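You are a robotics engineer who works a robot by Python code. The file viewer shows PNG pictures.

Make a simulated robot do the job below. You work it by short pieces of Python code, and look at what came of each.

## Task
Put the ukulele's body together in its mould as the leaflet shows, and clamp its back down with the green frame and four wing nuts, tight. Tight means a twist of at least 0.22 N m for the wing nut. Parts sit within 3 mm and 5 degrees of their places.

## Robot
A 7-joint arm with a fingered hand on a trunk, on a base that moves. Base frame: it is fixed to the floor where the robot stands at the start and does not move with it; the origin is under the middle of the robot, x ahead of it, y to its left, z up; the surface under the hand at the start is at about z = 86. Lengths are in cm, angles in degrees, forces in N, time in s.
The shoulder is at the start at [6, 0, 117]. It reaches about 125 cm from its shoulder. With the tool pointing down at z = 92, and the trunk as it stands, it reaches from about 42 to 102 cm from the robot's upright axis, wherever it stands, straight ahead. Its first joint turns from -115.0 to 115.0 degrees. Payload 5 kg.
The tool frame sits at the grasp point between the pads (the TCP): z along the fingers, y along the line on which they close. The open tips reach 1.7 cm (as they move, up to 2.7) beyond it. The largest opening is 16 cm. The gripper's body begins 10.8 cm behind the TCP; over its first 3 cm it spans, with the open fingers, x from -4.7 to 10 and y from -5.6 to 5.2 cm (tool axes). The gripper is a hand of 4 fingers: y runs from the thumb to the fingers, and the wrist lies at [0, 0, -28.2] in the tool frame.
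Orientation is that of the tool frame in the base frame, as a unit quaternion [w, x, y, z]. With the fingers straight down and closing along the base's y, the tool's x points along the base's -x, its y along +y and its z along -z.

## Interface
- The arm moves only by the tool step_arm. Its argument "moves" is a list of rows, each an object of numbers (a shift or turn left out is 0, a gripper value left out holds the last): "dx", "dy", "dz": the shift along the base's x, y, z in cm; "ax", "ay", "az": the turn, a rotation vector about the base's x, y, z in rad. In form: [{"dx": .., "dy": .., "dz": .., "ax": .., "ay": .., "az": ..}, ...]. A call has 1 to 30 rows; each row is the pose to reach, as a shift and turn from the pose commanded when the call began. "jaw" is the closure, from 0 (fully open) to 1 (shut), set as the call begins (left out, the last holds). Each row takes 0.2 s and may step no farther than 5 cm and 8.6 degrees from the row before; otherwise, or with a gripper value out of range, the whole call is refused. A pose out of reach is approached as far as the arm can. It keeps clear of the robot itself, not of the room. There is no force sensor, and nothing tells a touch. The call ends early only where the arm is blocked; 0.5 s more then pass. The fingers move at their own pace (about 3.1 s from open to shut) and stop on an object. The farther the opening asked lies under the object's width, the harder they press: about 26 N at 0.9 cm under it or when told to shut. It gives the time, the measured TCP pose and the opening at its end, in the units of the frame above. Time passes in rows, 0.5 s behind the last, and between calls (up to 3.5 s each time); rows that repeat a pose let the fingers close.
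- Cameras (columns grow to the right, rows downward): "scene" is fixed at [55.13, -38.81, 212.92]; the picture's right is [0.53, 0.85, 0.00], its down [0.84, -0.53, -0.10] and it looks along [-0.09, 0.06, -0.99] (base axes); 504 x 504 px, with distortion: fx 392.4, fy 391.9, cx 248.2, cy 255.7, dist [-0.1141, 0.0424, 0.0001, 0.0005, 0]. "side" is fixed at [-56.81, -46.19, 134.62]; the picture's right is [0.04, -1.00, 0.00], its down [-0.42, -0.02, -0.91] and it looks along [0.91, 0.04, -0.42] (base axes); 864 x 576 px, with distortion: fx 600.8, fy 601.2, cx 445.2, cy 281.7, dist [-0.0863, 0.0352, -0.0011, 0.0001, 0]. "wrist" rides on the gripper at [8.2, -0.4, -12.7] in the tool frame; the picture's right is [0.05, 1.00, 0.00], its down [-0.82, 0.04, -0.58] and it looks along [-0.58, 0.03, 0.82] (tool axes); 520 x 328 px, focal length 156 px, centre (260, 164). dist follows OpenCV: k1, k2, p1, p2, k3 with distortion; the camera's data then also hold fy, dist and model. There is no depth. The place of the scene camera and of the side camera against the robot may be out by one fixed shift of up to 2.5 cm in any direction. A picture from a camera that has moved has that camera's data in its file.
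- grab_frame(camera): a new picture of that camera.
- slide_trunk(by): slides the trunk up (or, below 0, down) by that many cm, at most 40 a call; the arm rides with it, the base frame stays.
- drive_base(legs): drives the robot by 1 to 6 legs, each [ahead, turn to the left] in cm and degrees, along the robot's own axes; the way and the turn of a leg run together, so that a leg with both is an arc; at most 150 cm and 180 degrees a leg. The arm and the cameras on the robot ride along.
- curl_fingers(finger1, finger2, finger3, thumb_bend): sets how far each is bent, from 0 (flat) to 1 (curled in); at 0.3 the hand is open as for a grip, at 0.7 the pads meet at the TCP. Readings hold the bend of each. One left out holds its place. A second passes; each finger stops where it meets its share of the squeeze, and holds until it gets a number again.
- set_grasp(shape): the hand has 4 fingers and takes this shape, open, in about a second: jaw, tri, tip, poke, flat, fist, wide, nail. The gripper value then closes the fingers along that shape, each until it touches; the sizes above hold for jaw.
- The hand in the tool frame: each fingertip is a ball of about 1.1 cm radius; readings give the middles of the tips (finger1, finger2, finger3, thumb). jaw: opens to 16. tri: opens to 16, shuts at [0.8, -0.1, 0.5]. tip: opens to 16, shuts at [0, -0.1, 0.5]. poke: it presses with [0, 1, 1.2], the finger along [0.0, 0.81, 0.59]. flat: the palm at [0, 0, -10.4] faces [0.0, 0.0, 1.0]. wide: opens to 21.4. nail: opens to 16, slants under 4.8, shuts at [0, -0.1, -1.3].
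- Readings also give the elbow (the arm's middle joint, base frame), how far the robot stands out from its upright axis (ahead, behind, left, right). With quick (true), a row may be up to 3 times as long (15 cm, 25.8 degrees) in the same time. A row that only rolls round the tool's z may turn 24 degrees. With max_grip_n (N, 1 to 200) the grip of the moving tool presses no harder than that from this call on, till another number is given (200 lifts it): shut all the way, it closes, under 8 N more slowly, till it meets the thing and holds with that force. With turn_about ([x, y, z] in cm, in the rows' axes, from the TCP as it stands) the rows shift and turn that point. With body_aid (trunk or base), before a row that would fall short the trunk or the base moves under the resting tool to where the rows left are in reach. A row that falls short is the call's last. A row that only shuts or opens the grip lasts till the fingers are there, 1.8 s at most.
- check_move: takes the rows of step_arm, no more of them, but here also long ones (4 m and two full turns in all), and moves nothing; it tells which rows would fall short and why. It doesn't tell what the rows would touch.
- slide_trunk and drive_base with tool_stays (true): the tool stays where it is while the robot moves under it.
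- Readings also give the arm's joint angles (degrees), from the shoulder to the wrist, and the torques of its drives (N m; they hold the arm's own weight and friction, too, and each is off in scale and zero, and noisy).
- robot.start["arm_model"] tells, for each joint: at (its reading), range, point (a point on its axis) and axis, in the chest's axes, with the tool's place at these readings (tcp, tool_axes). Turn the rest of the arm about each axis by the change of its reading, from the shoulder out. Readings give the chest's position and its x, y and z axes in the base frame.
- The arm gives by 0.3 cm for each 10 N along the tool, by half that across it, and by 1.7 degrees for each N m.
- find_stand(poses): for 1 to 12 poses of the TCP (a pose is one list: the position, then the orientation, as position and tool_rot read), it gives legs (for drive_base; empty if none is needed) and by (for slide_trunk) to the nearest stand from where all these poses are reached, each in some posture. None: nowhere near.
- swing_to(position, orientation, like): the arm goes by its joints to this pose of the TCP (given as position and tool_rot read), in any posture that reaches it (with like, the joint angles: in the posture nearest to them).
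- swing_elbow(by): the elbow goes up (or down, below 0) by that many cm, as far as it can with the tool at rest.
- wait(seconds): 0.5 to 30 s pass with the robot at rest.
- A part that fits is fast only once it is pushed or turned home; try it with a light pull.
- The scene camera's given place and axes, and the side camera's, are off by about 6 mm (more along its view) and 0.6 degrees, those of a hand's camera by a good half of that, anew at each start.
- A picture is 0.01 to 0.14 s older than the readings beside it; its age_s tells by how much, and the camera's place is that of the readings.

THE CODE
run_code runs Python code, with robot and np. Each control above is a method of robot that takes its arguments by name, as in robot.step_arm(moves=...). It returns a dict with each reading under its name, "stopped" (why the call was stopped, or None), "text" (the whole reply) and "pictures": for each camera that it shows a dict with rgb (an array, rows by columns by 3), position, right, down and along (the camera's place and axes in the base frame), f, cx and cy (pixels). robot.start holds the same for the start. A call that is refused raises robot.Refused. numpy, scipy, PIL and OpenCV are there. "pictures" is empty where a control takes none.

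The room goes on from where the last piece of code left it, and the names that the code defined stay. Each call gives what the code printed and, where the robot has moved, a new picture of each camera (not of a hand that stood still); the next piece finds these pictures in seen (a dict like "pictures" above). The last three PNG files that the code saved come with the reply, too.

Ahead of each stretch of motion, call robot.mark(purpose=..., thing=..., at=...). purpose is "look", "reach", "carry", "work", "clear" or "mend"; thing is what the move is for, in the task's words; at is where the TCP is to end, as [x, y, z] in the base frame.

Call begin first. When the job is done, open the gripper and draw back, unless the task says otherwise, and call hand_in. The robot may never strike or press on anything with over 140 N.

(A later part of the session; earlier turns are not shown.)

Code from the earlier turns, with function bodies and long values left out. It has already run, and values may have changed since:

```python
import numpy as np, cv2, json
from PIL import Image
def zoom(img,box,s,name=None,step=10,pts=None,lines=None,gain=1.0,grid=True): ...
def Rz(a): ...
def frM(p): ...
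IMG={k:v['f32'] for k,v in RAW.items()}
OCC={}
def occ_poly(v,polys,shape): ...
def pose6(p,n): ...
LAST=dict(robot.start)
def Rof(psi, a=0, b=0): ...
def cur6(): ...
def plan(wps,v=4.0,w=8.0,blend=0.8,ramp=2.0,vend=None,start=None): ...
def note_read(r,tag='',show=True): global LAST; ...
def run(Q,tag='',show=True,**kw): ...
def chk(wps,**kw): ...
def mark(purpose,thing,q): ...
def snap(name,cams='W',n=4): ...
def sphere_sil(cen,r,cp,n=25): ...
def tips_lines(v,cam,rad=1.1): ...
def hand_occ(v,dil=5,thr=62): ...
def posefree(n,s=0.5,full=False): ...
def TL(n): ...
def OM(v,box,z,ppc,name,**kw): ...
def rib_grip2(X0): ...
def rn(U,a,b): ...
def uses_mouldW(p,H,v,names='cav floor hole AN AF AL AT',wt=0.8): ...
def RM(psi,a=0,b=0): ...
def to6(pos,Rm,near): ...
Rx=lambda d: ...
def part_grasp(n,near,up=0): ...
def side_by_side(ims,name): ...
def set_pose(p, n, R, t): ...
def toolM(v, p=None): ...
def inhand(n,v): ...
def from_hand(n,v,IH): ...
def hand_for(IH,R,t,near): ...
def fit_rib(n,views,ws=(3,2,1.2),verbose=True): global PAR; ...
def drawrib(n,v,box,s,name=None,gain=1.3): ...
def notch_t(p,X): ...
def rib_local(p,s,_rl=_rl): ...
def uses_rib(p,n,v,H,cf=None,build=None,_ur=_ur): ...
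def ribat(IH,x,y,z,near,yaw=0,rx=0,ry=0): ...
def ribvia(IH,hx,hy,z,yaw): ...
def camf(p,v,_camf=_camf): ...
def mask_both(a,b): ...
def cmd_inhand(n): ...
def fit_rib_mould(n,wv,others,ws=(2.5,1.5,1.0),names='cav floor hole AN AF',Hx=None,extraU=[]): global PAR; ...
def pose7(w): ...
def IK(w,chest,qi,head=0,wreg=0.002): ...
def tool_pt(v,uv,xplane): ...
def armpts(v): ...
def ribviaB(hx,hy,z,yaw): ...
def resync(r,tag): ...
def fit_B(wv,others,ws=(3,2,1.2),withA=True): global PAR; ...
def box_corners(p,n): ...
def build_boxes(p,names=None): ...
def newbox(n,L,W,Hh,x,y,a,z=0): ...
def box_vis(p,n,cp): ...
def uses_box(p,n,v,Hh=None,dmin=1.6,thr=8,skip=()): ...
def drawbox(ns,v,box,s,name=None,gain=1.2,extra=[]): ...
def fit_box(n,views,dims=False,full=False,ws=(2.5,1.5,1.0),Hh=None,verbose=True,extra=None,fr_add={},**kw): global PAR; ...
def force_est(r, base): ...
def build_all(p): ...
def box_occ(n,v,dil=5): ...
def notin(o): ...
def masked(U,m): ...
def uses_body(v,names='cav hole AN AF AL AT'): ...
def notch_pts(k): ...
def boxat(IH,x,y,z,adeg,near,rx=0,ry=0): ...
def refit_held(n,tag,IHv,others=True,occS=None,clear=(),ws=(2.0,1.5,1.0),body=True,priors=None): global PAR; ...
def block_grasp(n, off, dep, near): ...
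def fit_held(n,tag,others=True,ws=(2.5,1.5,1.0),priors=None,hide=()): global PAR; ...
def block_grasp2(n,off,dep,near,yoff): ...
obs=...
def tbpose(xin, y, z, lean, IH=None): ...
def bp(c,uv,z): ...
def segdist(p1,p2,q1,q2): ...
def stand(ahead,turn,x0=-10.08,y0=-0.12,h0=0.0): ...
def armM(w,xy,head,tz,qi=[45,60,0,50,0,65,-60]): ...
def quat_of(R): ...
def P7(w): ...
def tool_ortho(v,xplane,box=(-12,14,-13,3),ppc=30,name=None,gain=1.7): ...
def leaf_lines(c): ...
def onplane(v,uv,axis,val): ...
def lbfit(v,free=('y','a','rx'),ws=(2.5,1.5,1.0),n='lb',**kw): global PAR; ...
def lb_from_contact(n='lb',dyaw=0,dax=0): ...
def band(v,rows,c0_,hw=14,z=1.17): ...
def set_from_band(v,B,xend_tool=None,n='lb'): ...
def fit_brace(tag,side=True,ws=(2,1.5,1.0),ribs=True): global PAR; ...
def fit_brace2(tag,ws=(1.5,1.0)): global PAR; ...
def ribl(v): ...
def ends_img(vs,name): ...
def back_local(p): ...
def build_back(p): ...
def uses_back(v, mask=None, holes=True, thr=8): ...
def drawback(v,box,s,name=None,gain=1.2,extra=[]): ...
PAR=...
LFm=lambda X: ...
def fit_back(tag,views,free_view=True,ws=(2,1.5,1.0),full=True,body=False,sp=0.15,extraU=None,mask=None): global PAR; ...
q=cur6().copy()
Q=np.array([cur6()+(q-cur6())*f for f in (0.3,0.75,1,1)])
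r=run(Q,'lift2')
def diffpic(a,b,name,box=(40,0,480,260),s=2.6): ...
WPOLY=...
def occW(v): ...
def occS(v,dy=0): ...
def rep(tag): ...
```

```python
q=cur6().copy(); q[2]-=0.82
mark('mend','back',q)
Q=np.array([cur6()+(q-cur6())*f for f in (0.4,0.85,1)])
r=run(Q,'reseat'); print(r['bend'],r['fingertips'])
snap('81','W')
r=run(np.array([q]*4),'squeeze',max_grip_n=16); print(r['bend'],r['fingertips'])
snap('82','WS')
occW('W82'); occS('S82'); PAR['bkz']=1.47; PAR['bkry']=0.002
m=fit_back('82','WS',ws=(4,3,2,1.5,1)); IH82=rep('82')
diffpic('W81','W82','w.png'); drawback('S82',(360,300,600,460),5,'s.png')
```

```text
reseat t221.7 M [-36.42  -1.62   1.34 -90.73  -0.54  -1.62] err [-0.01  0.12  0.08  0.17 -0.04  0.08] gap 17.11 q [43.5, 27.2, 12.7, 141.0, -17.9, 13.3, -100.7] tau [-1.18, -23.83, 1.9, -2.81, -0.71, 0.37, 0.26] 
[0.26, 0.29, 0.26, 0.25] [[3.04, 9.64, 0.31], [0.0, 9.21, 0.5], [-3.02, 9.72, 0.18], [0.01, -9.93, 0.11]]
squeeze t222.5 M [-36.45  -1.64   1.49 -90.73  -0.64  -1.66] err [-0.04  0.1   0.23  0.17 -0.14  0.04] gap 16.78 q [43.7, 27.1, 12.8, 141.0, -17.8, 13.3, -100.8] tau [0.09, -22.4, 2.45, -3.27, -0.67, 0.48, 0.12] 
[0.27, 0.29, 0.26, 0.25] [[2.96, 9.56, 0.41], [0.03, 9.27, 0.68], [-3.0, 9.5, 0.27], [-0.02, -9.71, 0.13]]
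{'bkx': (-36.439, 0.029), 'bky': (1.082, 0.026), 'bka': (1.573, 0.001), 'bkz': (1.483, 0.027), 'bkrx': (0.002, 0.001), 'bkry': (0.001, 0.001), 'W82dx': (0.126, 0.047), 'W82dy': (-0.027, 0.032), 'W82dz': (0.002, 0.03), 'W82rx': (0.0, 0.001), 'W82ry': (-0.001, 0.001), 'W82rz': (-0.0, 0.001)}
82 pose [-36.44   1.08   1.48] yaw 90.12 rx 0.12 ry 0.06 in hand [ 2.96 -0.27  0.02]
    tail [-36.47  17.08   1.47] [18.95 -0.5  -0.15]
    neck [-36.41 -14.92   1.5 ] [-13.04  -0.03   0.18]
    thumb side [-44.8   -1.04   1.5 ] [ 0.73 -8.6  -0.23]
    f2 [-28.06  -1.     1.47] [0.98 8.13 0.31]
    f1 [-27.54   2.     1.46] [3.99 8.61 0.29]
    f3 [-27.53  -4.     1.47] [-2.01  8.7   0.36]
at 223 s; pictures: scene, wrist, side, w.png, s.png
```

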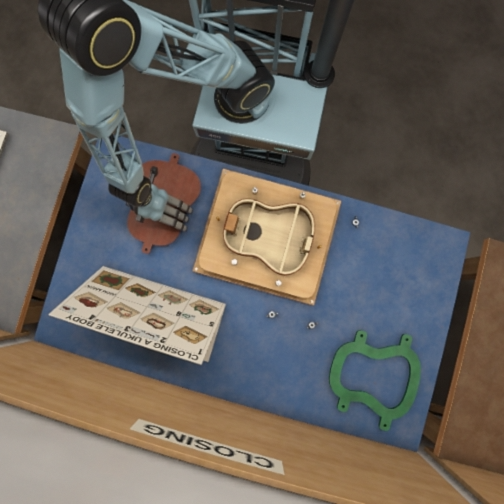

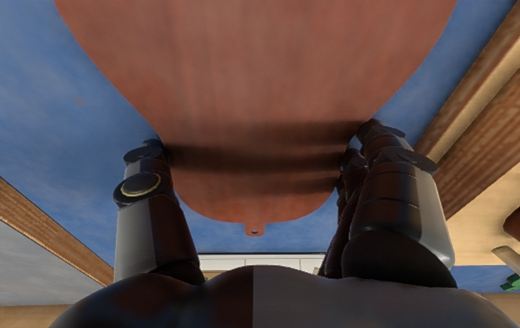

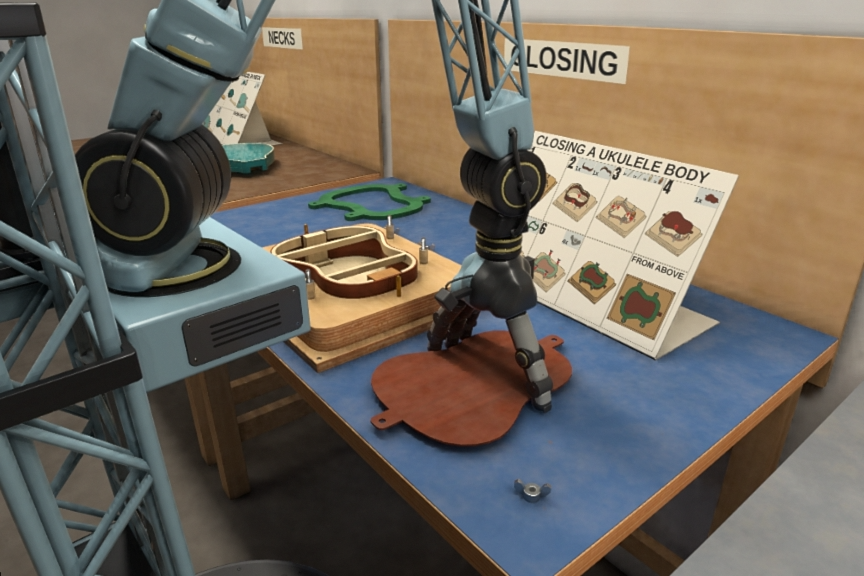

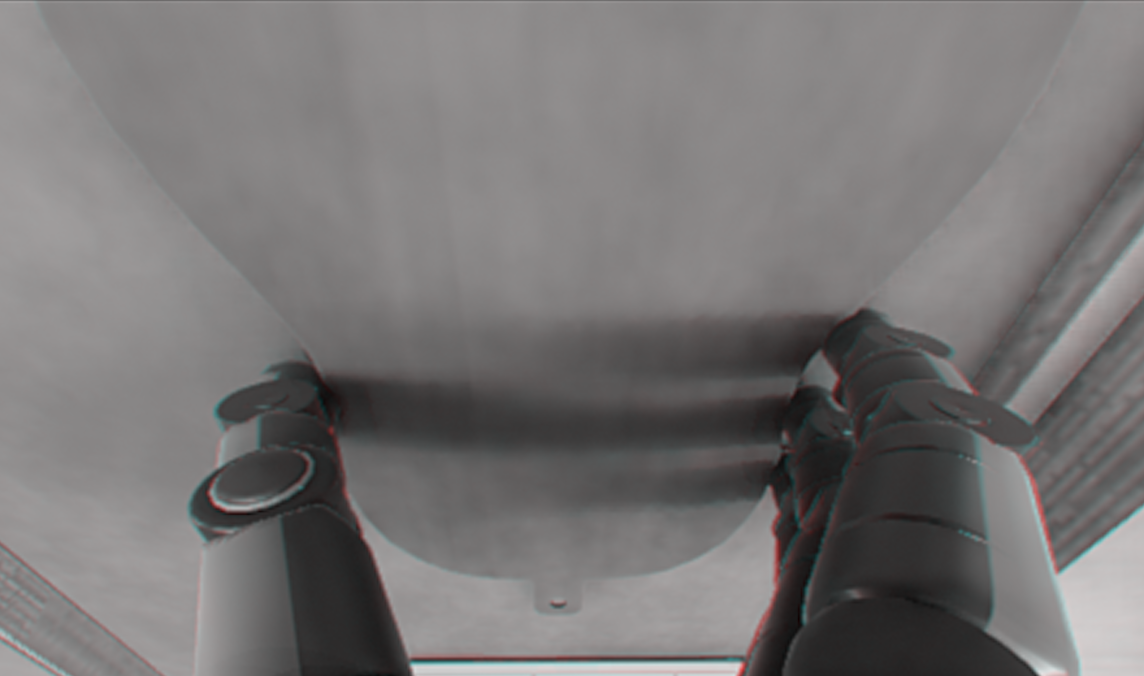

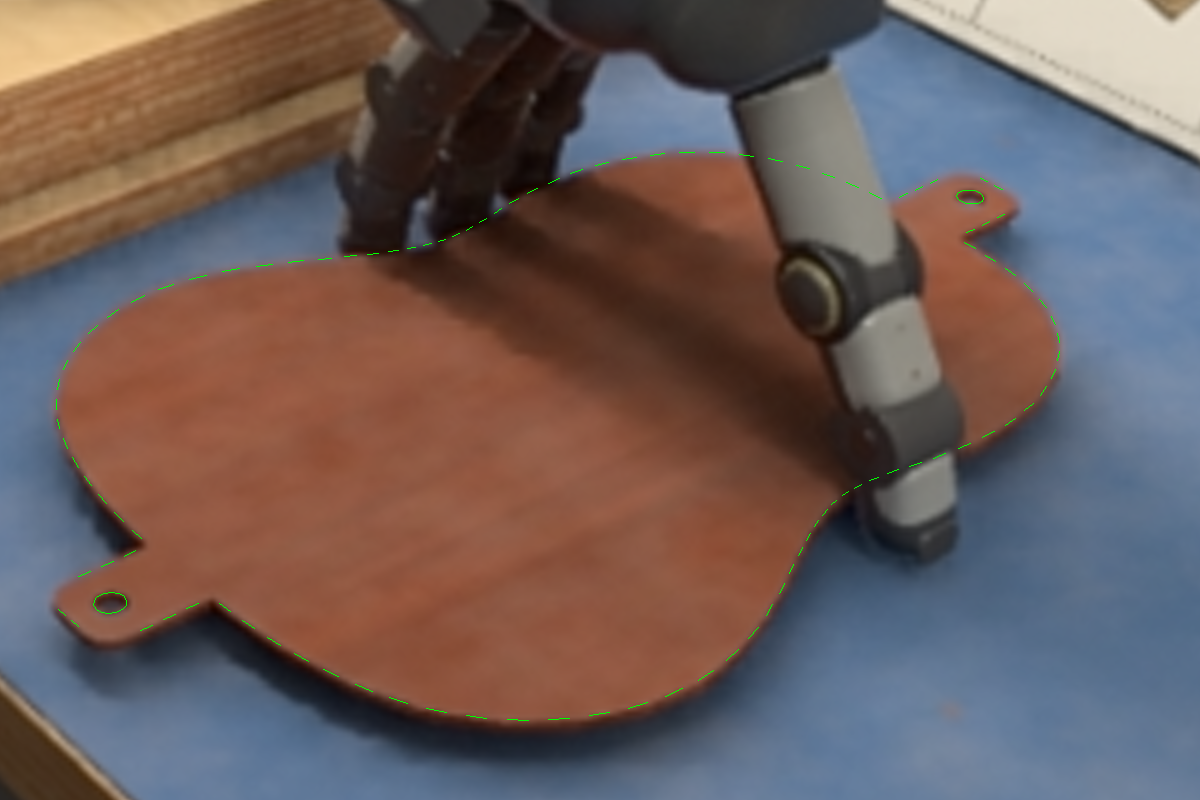

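```python
q=cur6().copy(); q[2]+=1.2
mark('carry','back',[-2.95,0,8.3])
Q=np.array([cur6()+(q-cur6())*f for f in (0.25,0.7,1,1)])
r=run(Q,'lift3'); print(r['bend'],r['fingertips'])
snap('83','WS')
occW('W83'); occS('S83',-4); from_hand('bk','W83',IH82)
m=fit_back('83','WS',ws=(4,3,2,1.5,1)); IH83=rep('83')
diffpic('W82','W83','w.png'); drawback('S83',(360,300,600,460),5,'s.png')
```

```text
lift3 t223.4 M [-36.42  -1.76   2.53 -90.84  -0.69  -1.56] err [-0.01 -0.02  0.07  0.06 -0.19  0.14] gap 16.57 q [44.8, 25.8, 14.1, 141.1, -17.2, 14.7, -101.4] tau [-0.87, -24.11, 2.97, -4.43, -0.4, 0.39, 0.28] 
[0.27, 0.3, 0.26, 0.27] [[2.96, 9.35, 0.43], [0.02, 9.04, 0.62], [-3.0, 9.5, 0.27], [0.04, -9.7, 0.22]]
{'bkx': (-36.472, 0.03), 'bky': (1.011, 0.028), 'bka': (1.58, 0.001), 'bkz': (2.197, 0.028), 'bkrx': (-0.007, 0.001), 'bkry': (0.017, 0.001), 'W83dx': (0.171, 0.048), 'W83dy': (0.023, 0.033), 'W83dz': (0.013, 0.032), 'W83rx': (0.001, 0.001), 'W83ry': (-0.001, 0.001), 'W83rz': (0.002, 0.001)}
83 pose [-36.47   1.01   2.2 ] yaw 90.55 rx -0.38 ry 0.97 in hand [ 2.92 -0.36  0.27]
    tail [-36.63  17.01   1.93] [18.92 -0.69  0.36]
    neck [-36.32 -14.99   2.47] [-13.08  -0.02   0.19]
    thumb side [-44.82  -1.17   2.18] [ 0.64 -8.68  0.07]
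    f2 [-28.08  -1.01   2.29] [1.   8.05 0.45]
    f1 [-27.58   2.     2.24] [4.01 8.52 0.48]
    f3 [-27.52  -4.     2.34] [-1.99  8.65  0.45]
at 223 s; pictures: scene, wrist, side, w.png, s.png
```

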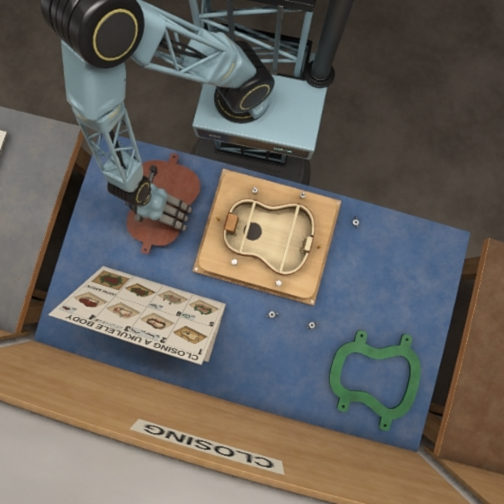

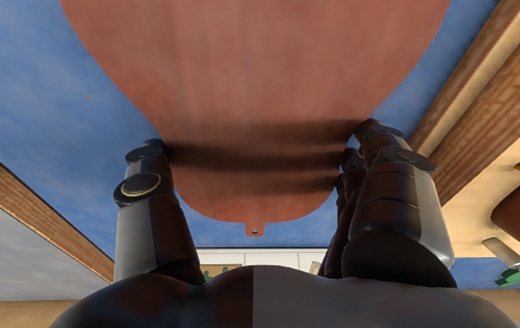

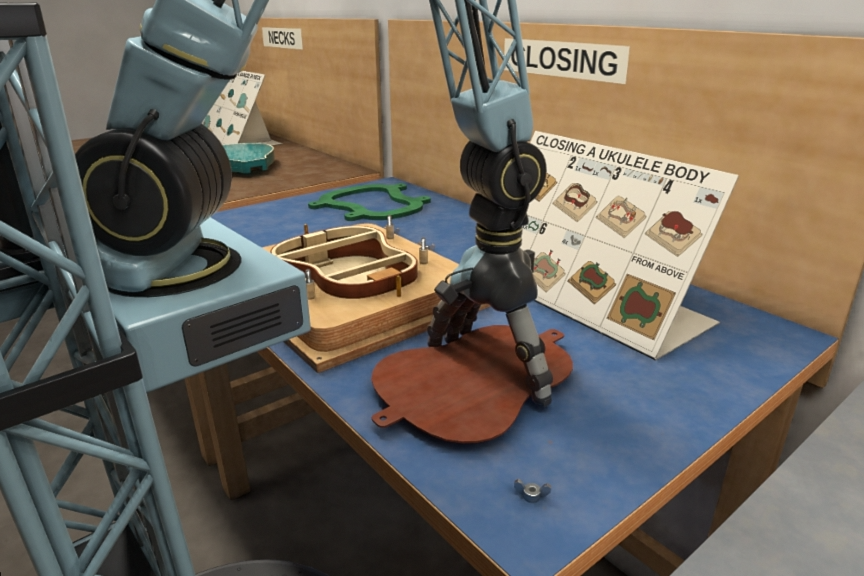

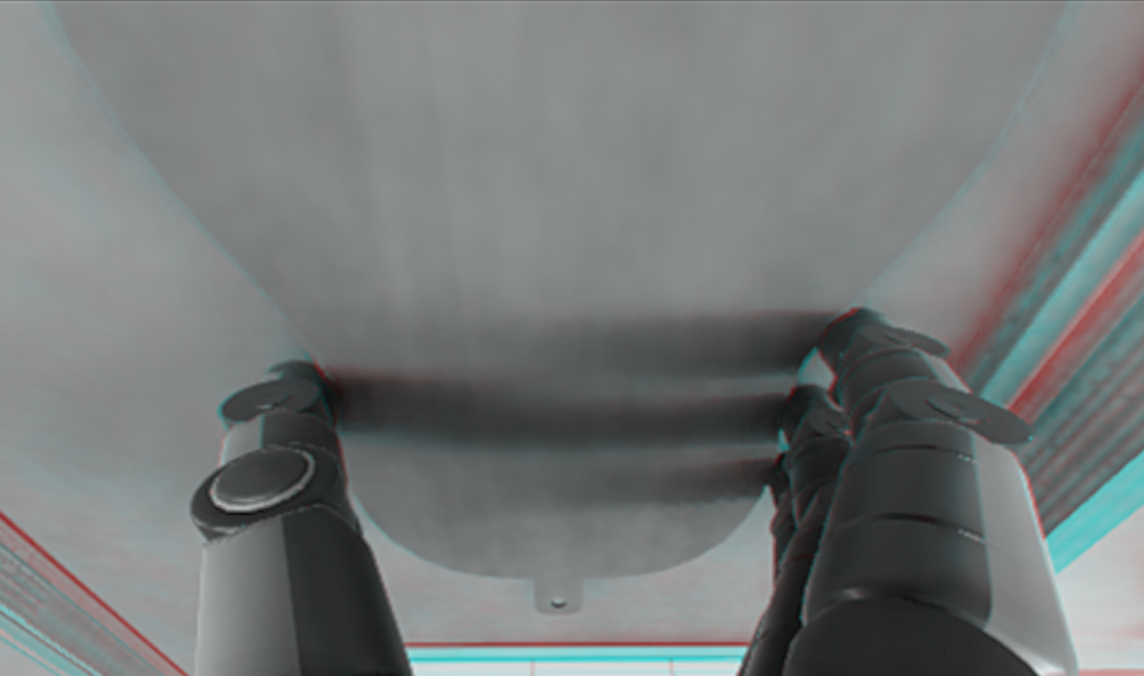

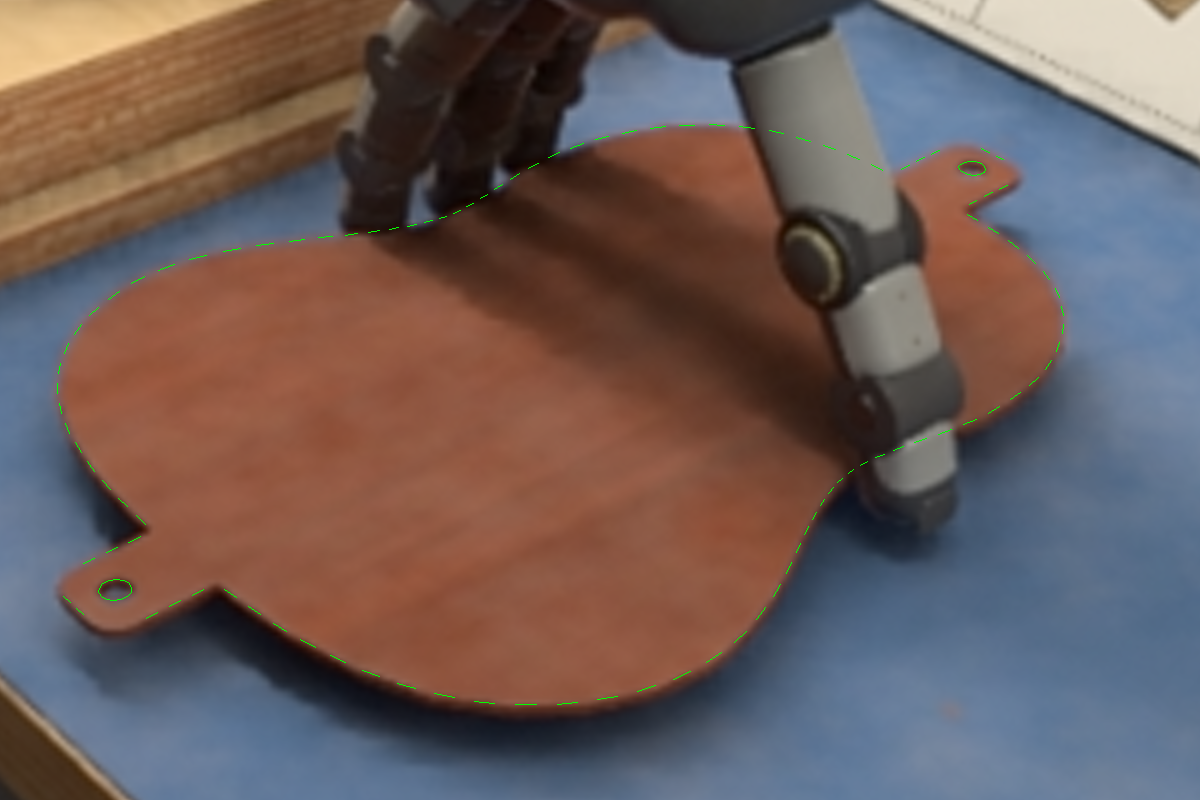

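```python
r=robot.wait(seconds=0.5); note_read(r,'hold'); print(r['bend'],r['fingertips'])
snap('84','WS')
occW('W84'); occS('S84',-4); from_hand('bk','W84',IH83)
m=fit_back('84','WS',ws=(4,3,2,1.5,1)); IH84=rep('84')
diffpic('W83','W84','w.png'); diffpic('S83','S84','s.png',(360,300,600,460),5)
```

```text
hold t223.9 M [-36.43  -1.78   2.5  -90.84  -0.69  -1.56] err [-0.01 -0.04  0.04  0.06 -0.19  0.14] gap 16.51 q [44.8, 25.8, 14.1, 141.0, -17.2, 14.6, -101.4] tau [-0.69, -24.34, 1.99, -4.05, -0.71, 0.28, 0.25] 
[0.27, 0.3, 0.26, 0.27] [[2.96, 9.35, 0.43], [0.02, 9.04, 0.62], [-3.0, 9.5, 0.27], [0.04, -9.7, 0.22]]
{'bkx': (-36.477, 0.03), 'bky': (0.959, 0.027), 'bka': (1.58, 0.001), 'bkz': (2.174, 0.027), 'bkrx': (-0.009, 0.001), 'bkry': (0.016, 0.001), 'W84dx': (0.176, 0.047), 'W84dy': (0.011, 0.032), 'W84dz': (0.029, 0.03), 'W84rx': (0.001, 0.001), 'W84ry': (-0.001, 0.001), 'W84rz': (0.002, 0.001)}
84 pose [-36.48   0.96   2.17] yaw 90.53 rx -0.51 ry 0.94 in hand [ 2.9  -0.36  0.28]
    tail [-36.62  16.96   1.91] [18.9  -0.69  0.36]
    neck [-36.33 -15.04   2.44] [-13.09  -0.03   0.2 ]
    thumb side [-44.83  -1.22   2.13] [ 0.63 -8.68  0.09]
    f2 [-28.09  -1.06   2.28] [0.98 8.05 0.45]
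    f1 [-27.59   1.94   2.24] [3.99 8.52 0.48]
    f3 [-27.53  -4.06   2.34] [-2.01  8.64  0.45]
at 224 s; pictures: scene, wrist, side, w.png, s.png
```

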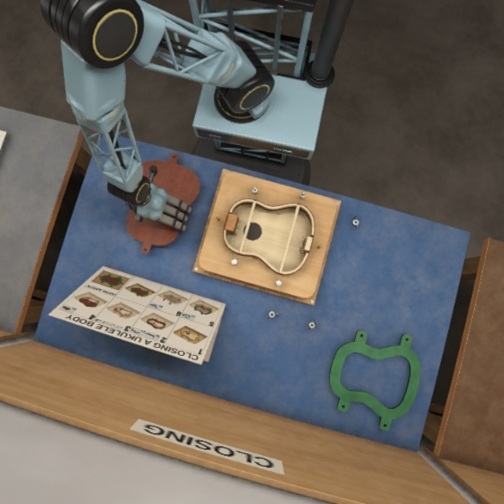

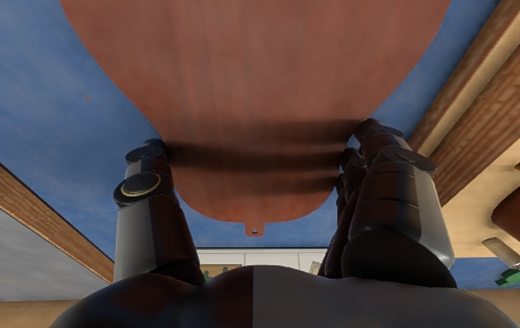

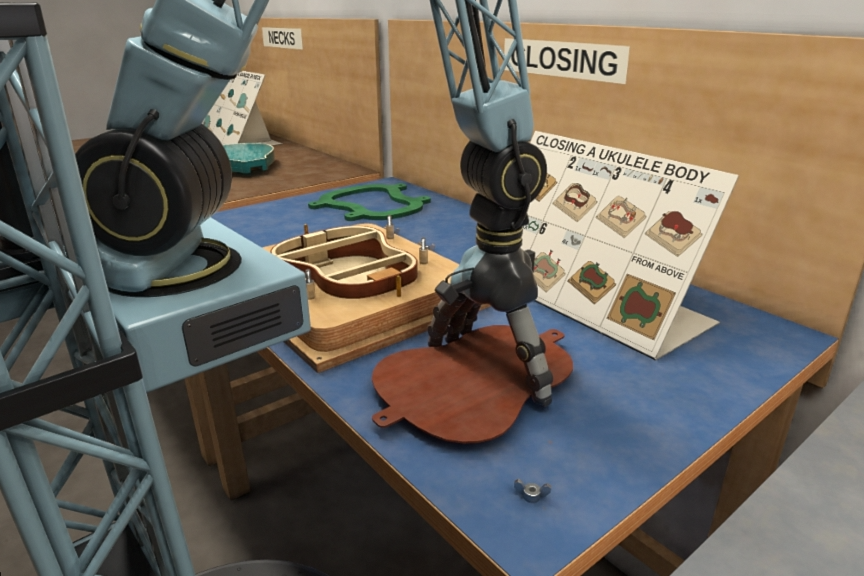

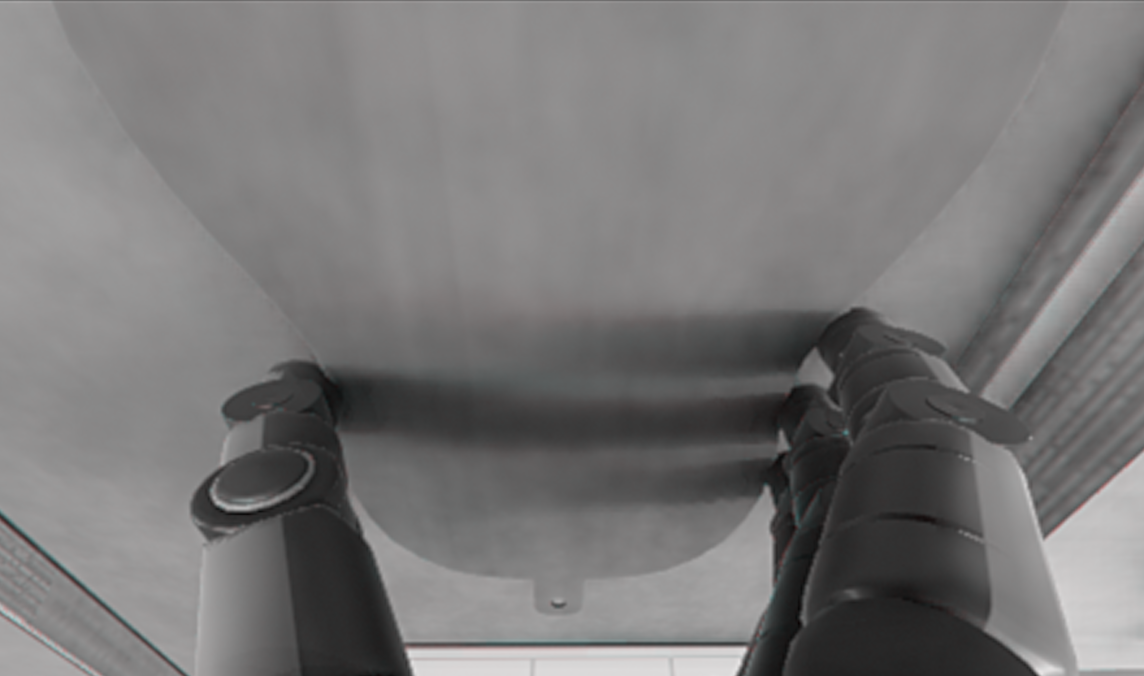

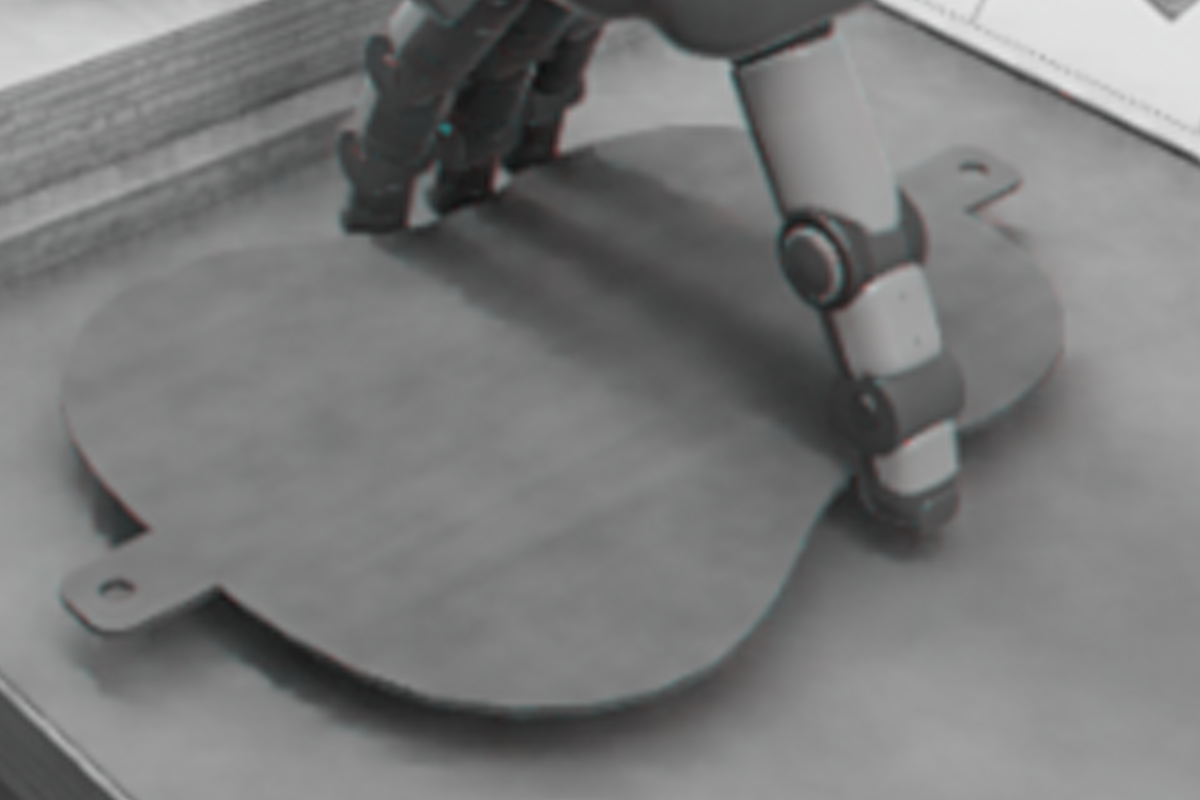

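```python
def edge_x(v,rows,x0,x1):
    im=IMG[v]; f=(im[...,0]-im[...,2])/(im.sum(2)+1e-6); out=[]
    for y in rows:
        a=f[y,x0:x1]; a=cv2.GaussianBlur(a[None].astype(np.float32),(0,0),0.8)[0]; g=np.abs(np.gradient(a)); i=np.argmax(g); lo,hi=max(i-3,0),min(i+4,len(a))
        w=g[lo:hi]**2; out.append(x0+(np.arange(lo,hi)*w).sum()/w.sum())
    return np.array(out)
def edges(v): return np.array([edge_x(v,range(5,60),40,125).mean(),edge_x(v,range(60,125),80,170).mean(),edge_x(v,range(5,60),400,460).mean(),edge_x(v,range(60,105),365,440).mean()])
for v in('W82','W83','W84'): print(v,edges(v).round(3))
r=robot.wait(seconds=1.0); note_read(r,'hold'); print(r['bend'],r['fingertips'])
snap('85','WS'); print('W85',edges('W85').round(3))
occW('W85'); occS('S85',-4); from_hand('bk','W85',IH84)
m=fit_back('85','WS',ws=(3,2,1.5,1)); IH85=rep('85')
```

```text
W82 [ 71.53  119.918 440.927 404.304]
W83 [ 76.009 122.657 435.425 413.217]
W84 [ 76.126 122.739 435.529 412.309]
hold t224.9 M [-36.42  -1.77   2.5  -90.84  -0.69  -1.56] err [-0.01 -0.03  0.04  0.06 -0.19  0.14] gap 16.51 q [44.8, 25.8, 14.1, 141.0, -17.2, 14.6, -101.4] tau [-0.5, -25.45, 2.46, -4.47, -0.72, 0.48, 0.35] 
[0.27, 0.3, 0.26, 0.27] [[2.96, 9.35, 0.43], [0.02, 9.04, 0.62], [-3.0, 9.5, 0.27], [0.04, -9.7, 0.22]]
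W85 [ 76.131 122.739 435.524 412.302]
{'bkx': (-36.484, 0.029), 'bky': (0.972, 0.026), 'bka': (1.581, 0.001), 'bkz': (2.175, 0.027), 'bkrx': (-0.009, 0.001), 'bkry': (0.016, 0.001), 'W85dx': (0.171, 0.046), 'W85dy': (0.016, 0.032), 'W85dz': (0.045, 0.03), 'W85rx': (0.0, 0.001), 'W85ry': (-0.001, 0.001), 'W85rz': (0.002, 0.001)}
85 pose [-36.48   0.97   2.18] yaw 90.56 rx -0.50 ry 0.93 in hand [ 2.9  -0.36  0.29]
    tail [-36.64  16.97   1.91] [18.89 -0.7   0.37]
    neck [-36.33 -15.03   2.44] [-13.1   -0.03   0.2 ]
    thumb side [-44.83  -1.21   2.14] [ 0.62 -8.68  0.1 ]
    f2 [-28.09  -1.05   2.28] [0.97 8.05 0.45]
    f1 [-27.59   1.96   2.24] [3.98 8.52 0.48]
    f3 [-27.54  -4.04   2.34] [-2.02  8.64  0.45]
at 225 s; pictures: scene, wrist, side
```

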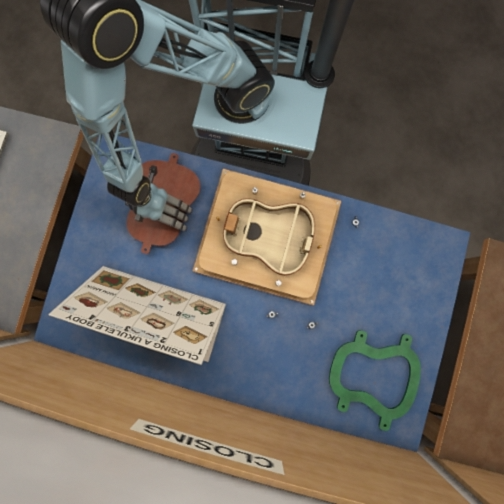

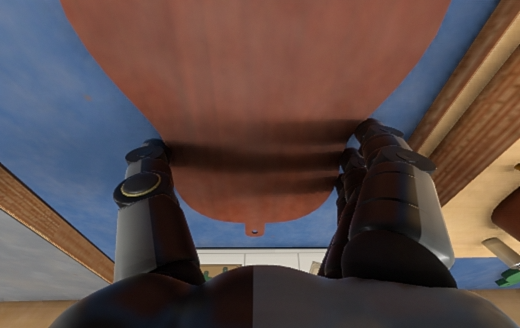

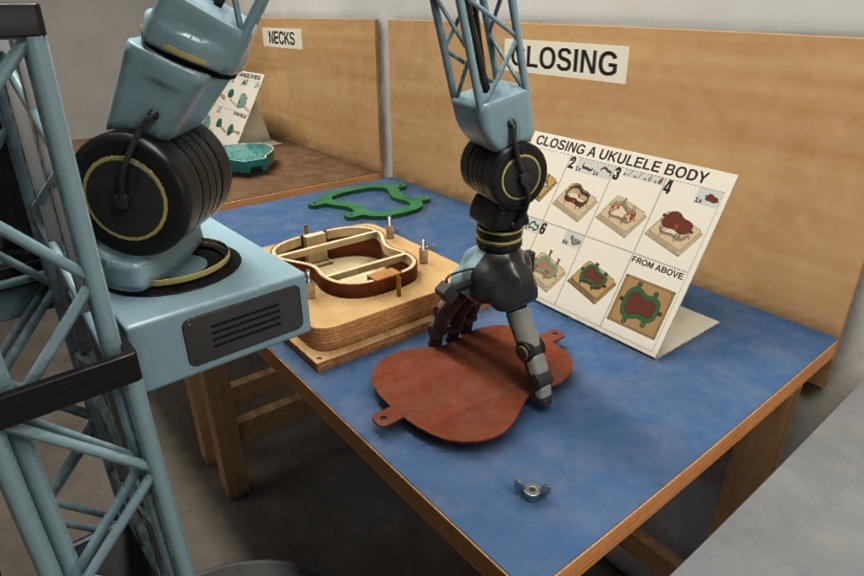

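```python
IHbk=IH85
qf=hand_for(IHbk,np.eye(3),np.array([0,0,8.55]),-180); print('final',qf.round(2))
q0=cur6()
qa=qf.copy(); qa[2]+=2.9
wps=[[q0[0],q0[1]-0.3,8.0,q0[3],q0[4],q0[5]],[-33,-3.2,13.2,-100,-0.5,-1.2],[-18,-4.2,13.6,-142,0,0],[-6,-1.2,13.3,-176,qf[4],qf[5]],qa]
Q=chk(wps,v=2.4,w=5,blend=1.2,ramp=3)
# clearance of plate's underside and finger tips over studs / pins
loc=np.vstack([v for k,v in back_local(PAR).items()])
from matplotlib.path import Path
poly=Path(np.vstack([back_local(PAR)['kp'][:,:2],back_local(PAR)['km'][::-1,:2]]))
obs=np.array([[-7.5,11.44,10.49],[-7.5,-11.44,10.49],[6.98,13.94,10.49],[6.98,-13.94,10.49],[-16.02,0,9.26],[16.02,0,9.26]])
for q in Q:
    Rt=RM(*q[3:]) if 'RM' in globals() and callable(RM) else Rz(PAR['mth']).T@Rof(*q[3:])
    R=Rt@IHbk[0]; t=Rt@IHbk[1]+q[:3]; X=loc@R.T+t
    o=(obs-t)@R; near=[min(np.hypot(*(loc[:,:2]-p[:2]).T))*(0 if poly.contains_point(p[:2]) else 1) for p in o]
    print(q.round(1),'Ymax %.1f Ymin %.1f zmin %.1f'%(X[:,1].max(),X[:,1].min(),X[:,2].min()-0.3),[round(-p[2]-0.3,1) for p,d in zip(o,near) if d<1.5])
```

```text
final [  -2.91   -0.29    8.83 -181.2    -1.22   -0.29]
24 rows: every row is in reach
Traceback (most recent call last):
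  File "code153", line 9, in <module>
    from matplotlib.path import Path
ModuleNotFoundError: No module named 'matplotlib'
at 225 s; pictures: scene, wrist, side
```

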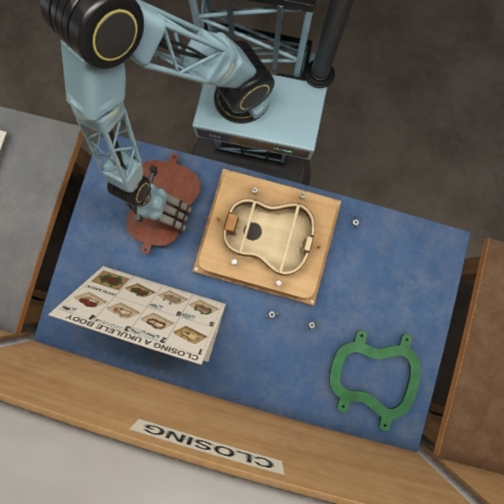

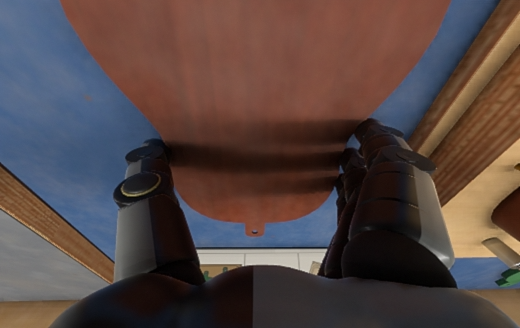

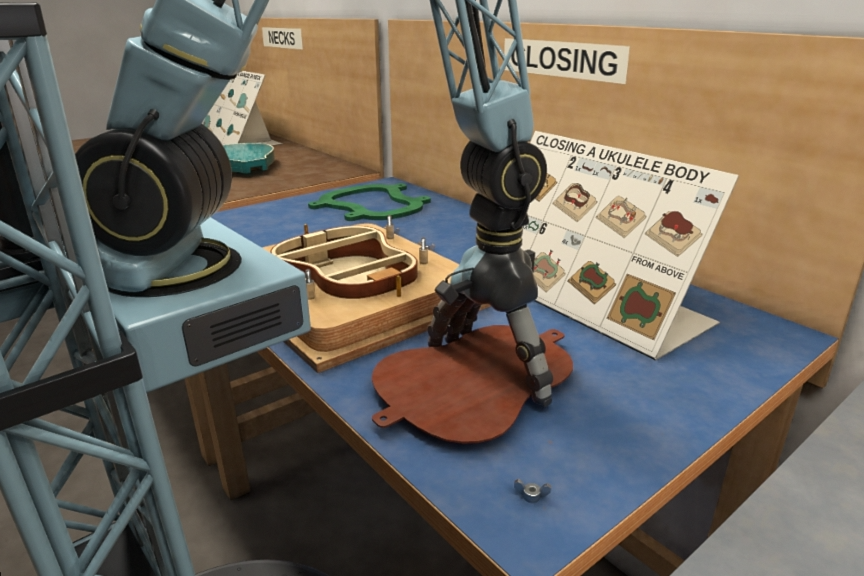

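```python
polyB=np.vstack([back_local(PAR)['kp'][:,:2],back_local(PAR)['km'][::-1,:2]]).astype(np.float32)
obs=np.array([[-7.5,11.44,10.49],[-7.5,-11.44,10.49],[6.98,13.94,10.49],[6.98,-13.94,10.49],[-16.02,0,9.26],[16.02,0,9.26]])
def RtM(q): return Rz(PAR['mth']).T@Rof(*q[3:])
qa=qf.copy(); qa[2]+=1.9
wps=[[q0[0],q0[1]-0.3,8.0,q0[3],q0[4],q0[5]],[-33,-3.2,13.2,-100,-0.6,-1.2],[-18,-4.2,13.6,-142,-1,-0.5],[-4.5,-0.8,13.4,-179,qf[4],qf[5]],[qa[0],qa[1],12.2,*qa[3:]],qa]
Q=plan(wps,v=2.4,w=5,blend=1.0,ramp=3)
tips=np.array(LAST['fingertips'])
for q in Q:
    Rt=RtM(q); R=Rt@IHbk[0]; t=Rt@IHbk[1]+q[:3]; X=loc@R.T+t; T=tips@Rt.T+q[:3]
    o=(obs-t)@R; near=[min(np.hypot(*(loc[:,:2]-p[:2]).T))*(0 if cv2.pointPolygonTest(polyB,(float(p[0]),float(p[1])),False)>0 else 1) for p in o]
    dt=min(np.hypot(np.hypot(*(a[:2]-b[:2])),max(a[2]-b[2],0))-1.1-0.4 for a in T for b in obs)
    print(q.round(1),'Ymax %.1f Ymin %.1f zmin %.1f'%(X[:,1].max(),X[:,1].min(),X[:,2].min()-0.3),[round(float(-p[2]-0.3),1) for p,d in zip(o,near) if d<1.2],'tips %.1f'%dt)
```

```text
[-36.4  -1.8   2.8 -90.9  -0.5  -1.7] Ymax 18.3 Ymin -16.0 zmin 2.0 [] tips 9.5
[-36.4  -1.8   4.  -91.   -0.5  -1.7] Ymax 18.2 Ymin -16.1 zmin 3.1 [] tips 9.5
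[-36.3  -2.    5.9 -91.3  -0.5  -1.7] Ymax 18.1 Ymin -16.2 zmin 5.1 [] tips 9.4
[-35.8  -2.2   8.2 -92.6  -0.5  -1.6] Ymax 17.9 Ymin -16.5 zmin 7.3 [] tips 8.8
[-34.8  -2.6  10.2 -95.2  -0.5  -1.5] Ymax 17.5 Ymin -16.8 zmin 9.4 [] tips 7.7
[-33.4  -3.   12.  -99.1  -0.6  -1.3] Ymax 17.0 Ymin -17.1 zmin 11.2 [] tips 6.7
[ -31.6   -3.2   13.  -103.9   -0.6   -1.2] Ymax 16.5 Ymin -17.2 zmin 12.2 [] tips 5.7
[ -29.9   -3.4   13.3 -108.8   -0.7   -1.1] Ymax 16.0 Ymin -17.1 zmin 12.5 [] tips 5.1
[ -28.2   -3.5   13.3 -113.6   -0.7   -1. ] Ymax 15.4 Ymin -16.8 zmin 12.5 [3.4] tips 4.9
[ -26.4   -3.6   13.4 -118.4   -0.8   -0.9] Ymax 14.6 Ymin -16.5 zmin 12.6 [3.4] tips 5.3
[ -24.7   -3.8   13.4 -123.2   -0.8   -0.8] Ymax 13.7 Ymin -16.0 zmin 12.6 [3.5] tips 6.0
[ -23.    -3.9   13.5 -128.1   -0.9   -0.7] Ymax 13.4 Ymin -15.5 zmin 12.7 [3.6] tips 6.5
[ -21.3   -4.    13.5 -132.9   -0.9   -0.7] Ymax 13.2 Ymin -15.2 zmin 12.7 [2.3, 3.6] tips 5.0
[ -19.5   -4.    13.6 -137.7   -1.    -0.6] Ymax 12.8 Ymin -15.1 zmin 12.8 [3.7] tips 3.6
[ -17.8   -3.9   13.6 -142.5   -1.    -0.5] Ymax 12.6 Ymin -14.9 zmin 12.8 [3.7] tips 2.6
[ -16.    -3.7   13.6 -147.4   -1.    -0.5] Ymax 12.5 Ymin -14.4 zmin 12.8 [2.4, 3.7] tips 1.8
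[ -14.3   -3.3   13.5 -152.2   -1.1   -0.4] Ymax 12.5 Ymin -13.7 zmin 12.8 [2.4, 3.7] tips 1.6
[ -12.5   -2.8   13.5 -157.    -1.1   -0.4] Ymax 12.4 Ymin -13.0 zmin 12.8 [2.4, 3.7] tips 1.5
[ -10.8   -2.4   13.5 -161.9   -1.1   -0.4] Ymax 12.2 Ymin -12.3 zmin 12.8 [2.4, 3.7] tips 1.1
[  -9.    -1.9   13.5 -166.7   -1.1   -0.4] Ymax 12.1 Ymin -11.6 zmin 12.8 [3.7] tips 1.2
[  -7.2   -1.5   13.4 -171.5   -1.2   -0.3] Ymax 11.8 Ymin -10.9 zmin 12.8 [3.6] tips 1.6
[  -5.3   -1.    13.  -176.4   -1.2   -0.3] Ymax 11.6 Ymin -11.3 zmin 12.4 [3.2] tips 1.1
[  -3.8   -0.5   12.  -179.6   -1.2   -0.3] Ymax 11.5 Ymin -11.4 zmin 11.4 [2.2, 2.1] tips 0.6
[  -3.1   -0.4   11.1 -180.9   -1.2   -0.3] Ymax 11.5 Ymin -11.5 zmin 10.5 [1.2, 1.2] tips 0.6
[  -2.9   -0.3   10.7 -181.2   -1.2   -0.3] Ymax 11.5 Ymin -11.5 zmin 10.2 [0.9, 0.9] tips 0.7
at 225 s; pictures: none, as the robot has not moved
```

```python
mark('carry','back',qf)
r=run(np.vstack([Q,Q[-1:],Q[-1:]]),'over pins'); print(r['bend'],r['fingertips'])
snap('86','WSC'); print(edges('W86').round(2))
from_hand('bk','W86',IHbk); print(pose6(PAR,'bk')[1].round(2))
drawback('W86',(30,0,490,270),2.5,'w.png'); drawback('S86',(250,170,460,320),6,'s.png'); drawback('C86',(200,170,340,300),8,'c.png')
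```

```text
over pins t230.4 M [  -2.8    -0.33   10.74 -181.06   -1.06   -0.2 ] err [ 0.1  -0.03  0.01  0.14  0.16  0.09] gap 14.59 q [-2.7, 11.8, 19.1, 144.4, -10.3, 23.8, 35.1] tau [0.54, -17.8, 2.1, -6.34, -0.58, 0.27, 0.18] 
[0.34, 0.34, 0.34, 0.34] [[3.0, 8.22, 0.56], [0.04, 8.34, 0.68], [-2.99, 8.33, 0.7], [-0.07, -8.64, 0.38]]
[108.42 125.89 419.86 410.8 ]
[ 0.27 -0.11 10.48]
at 230 s; pictures: scene, wrist, side, w.png, s.png, c.png
```

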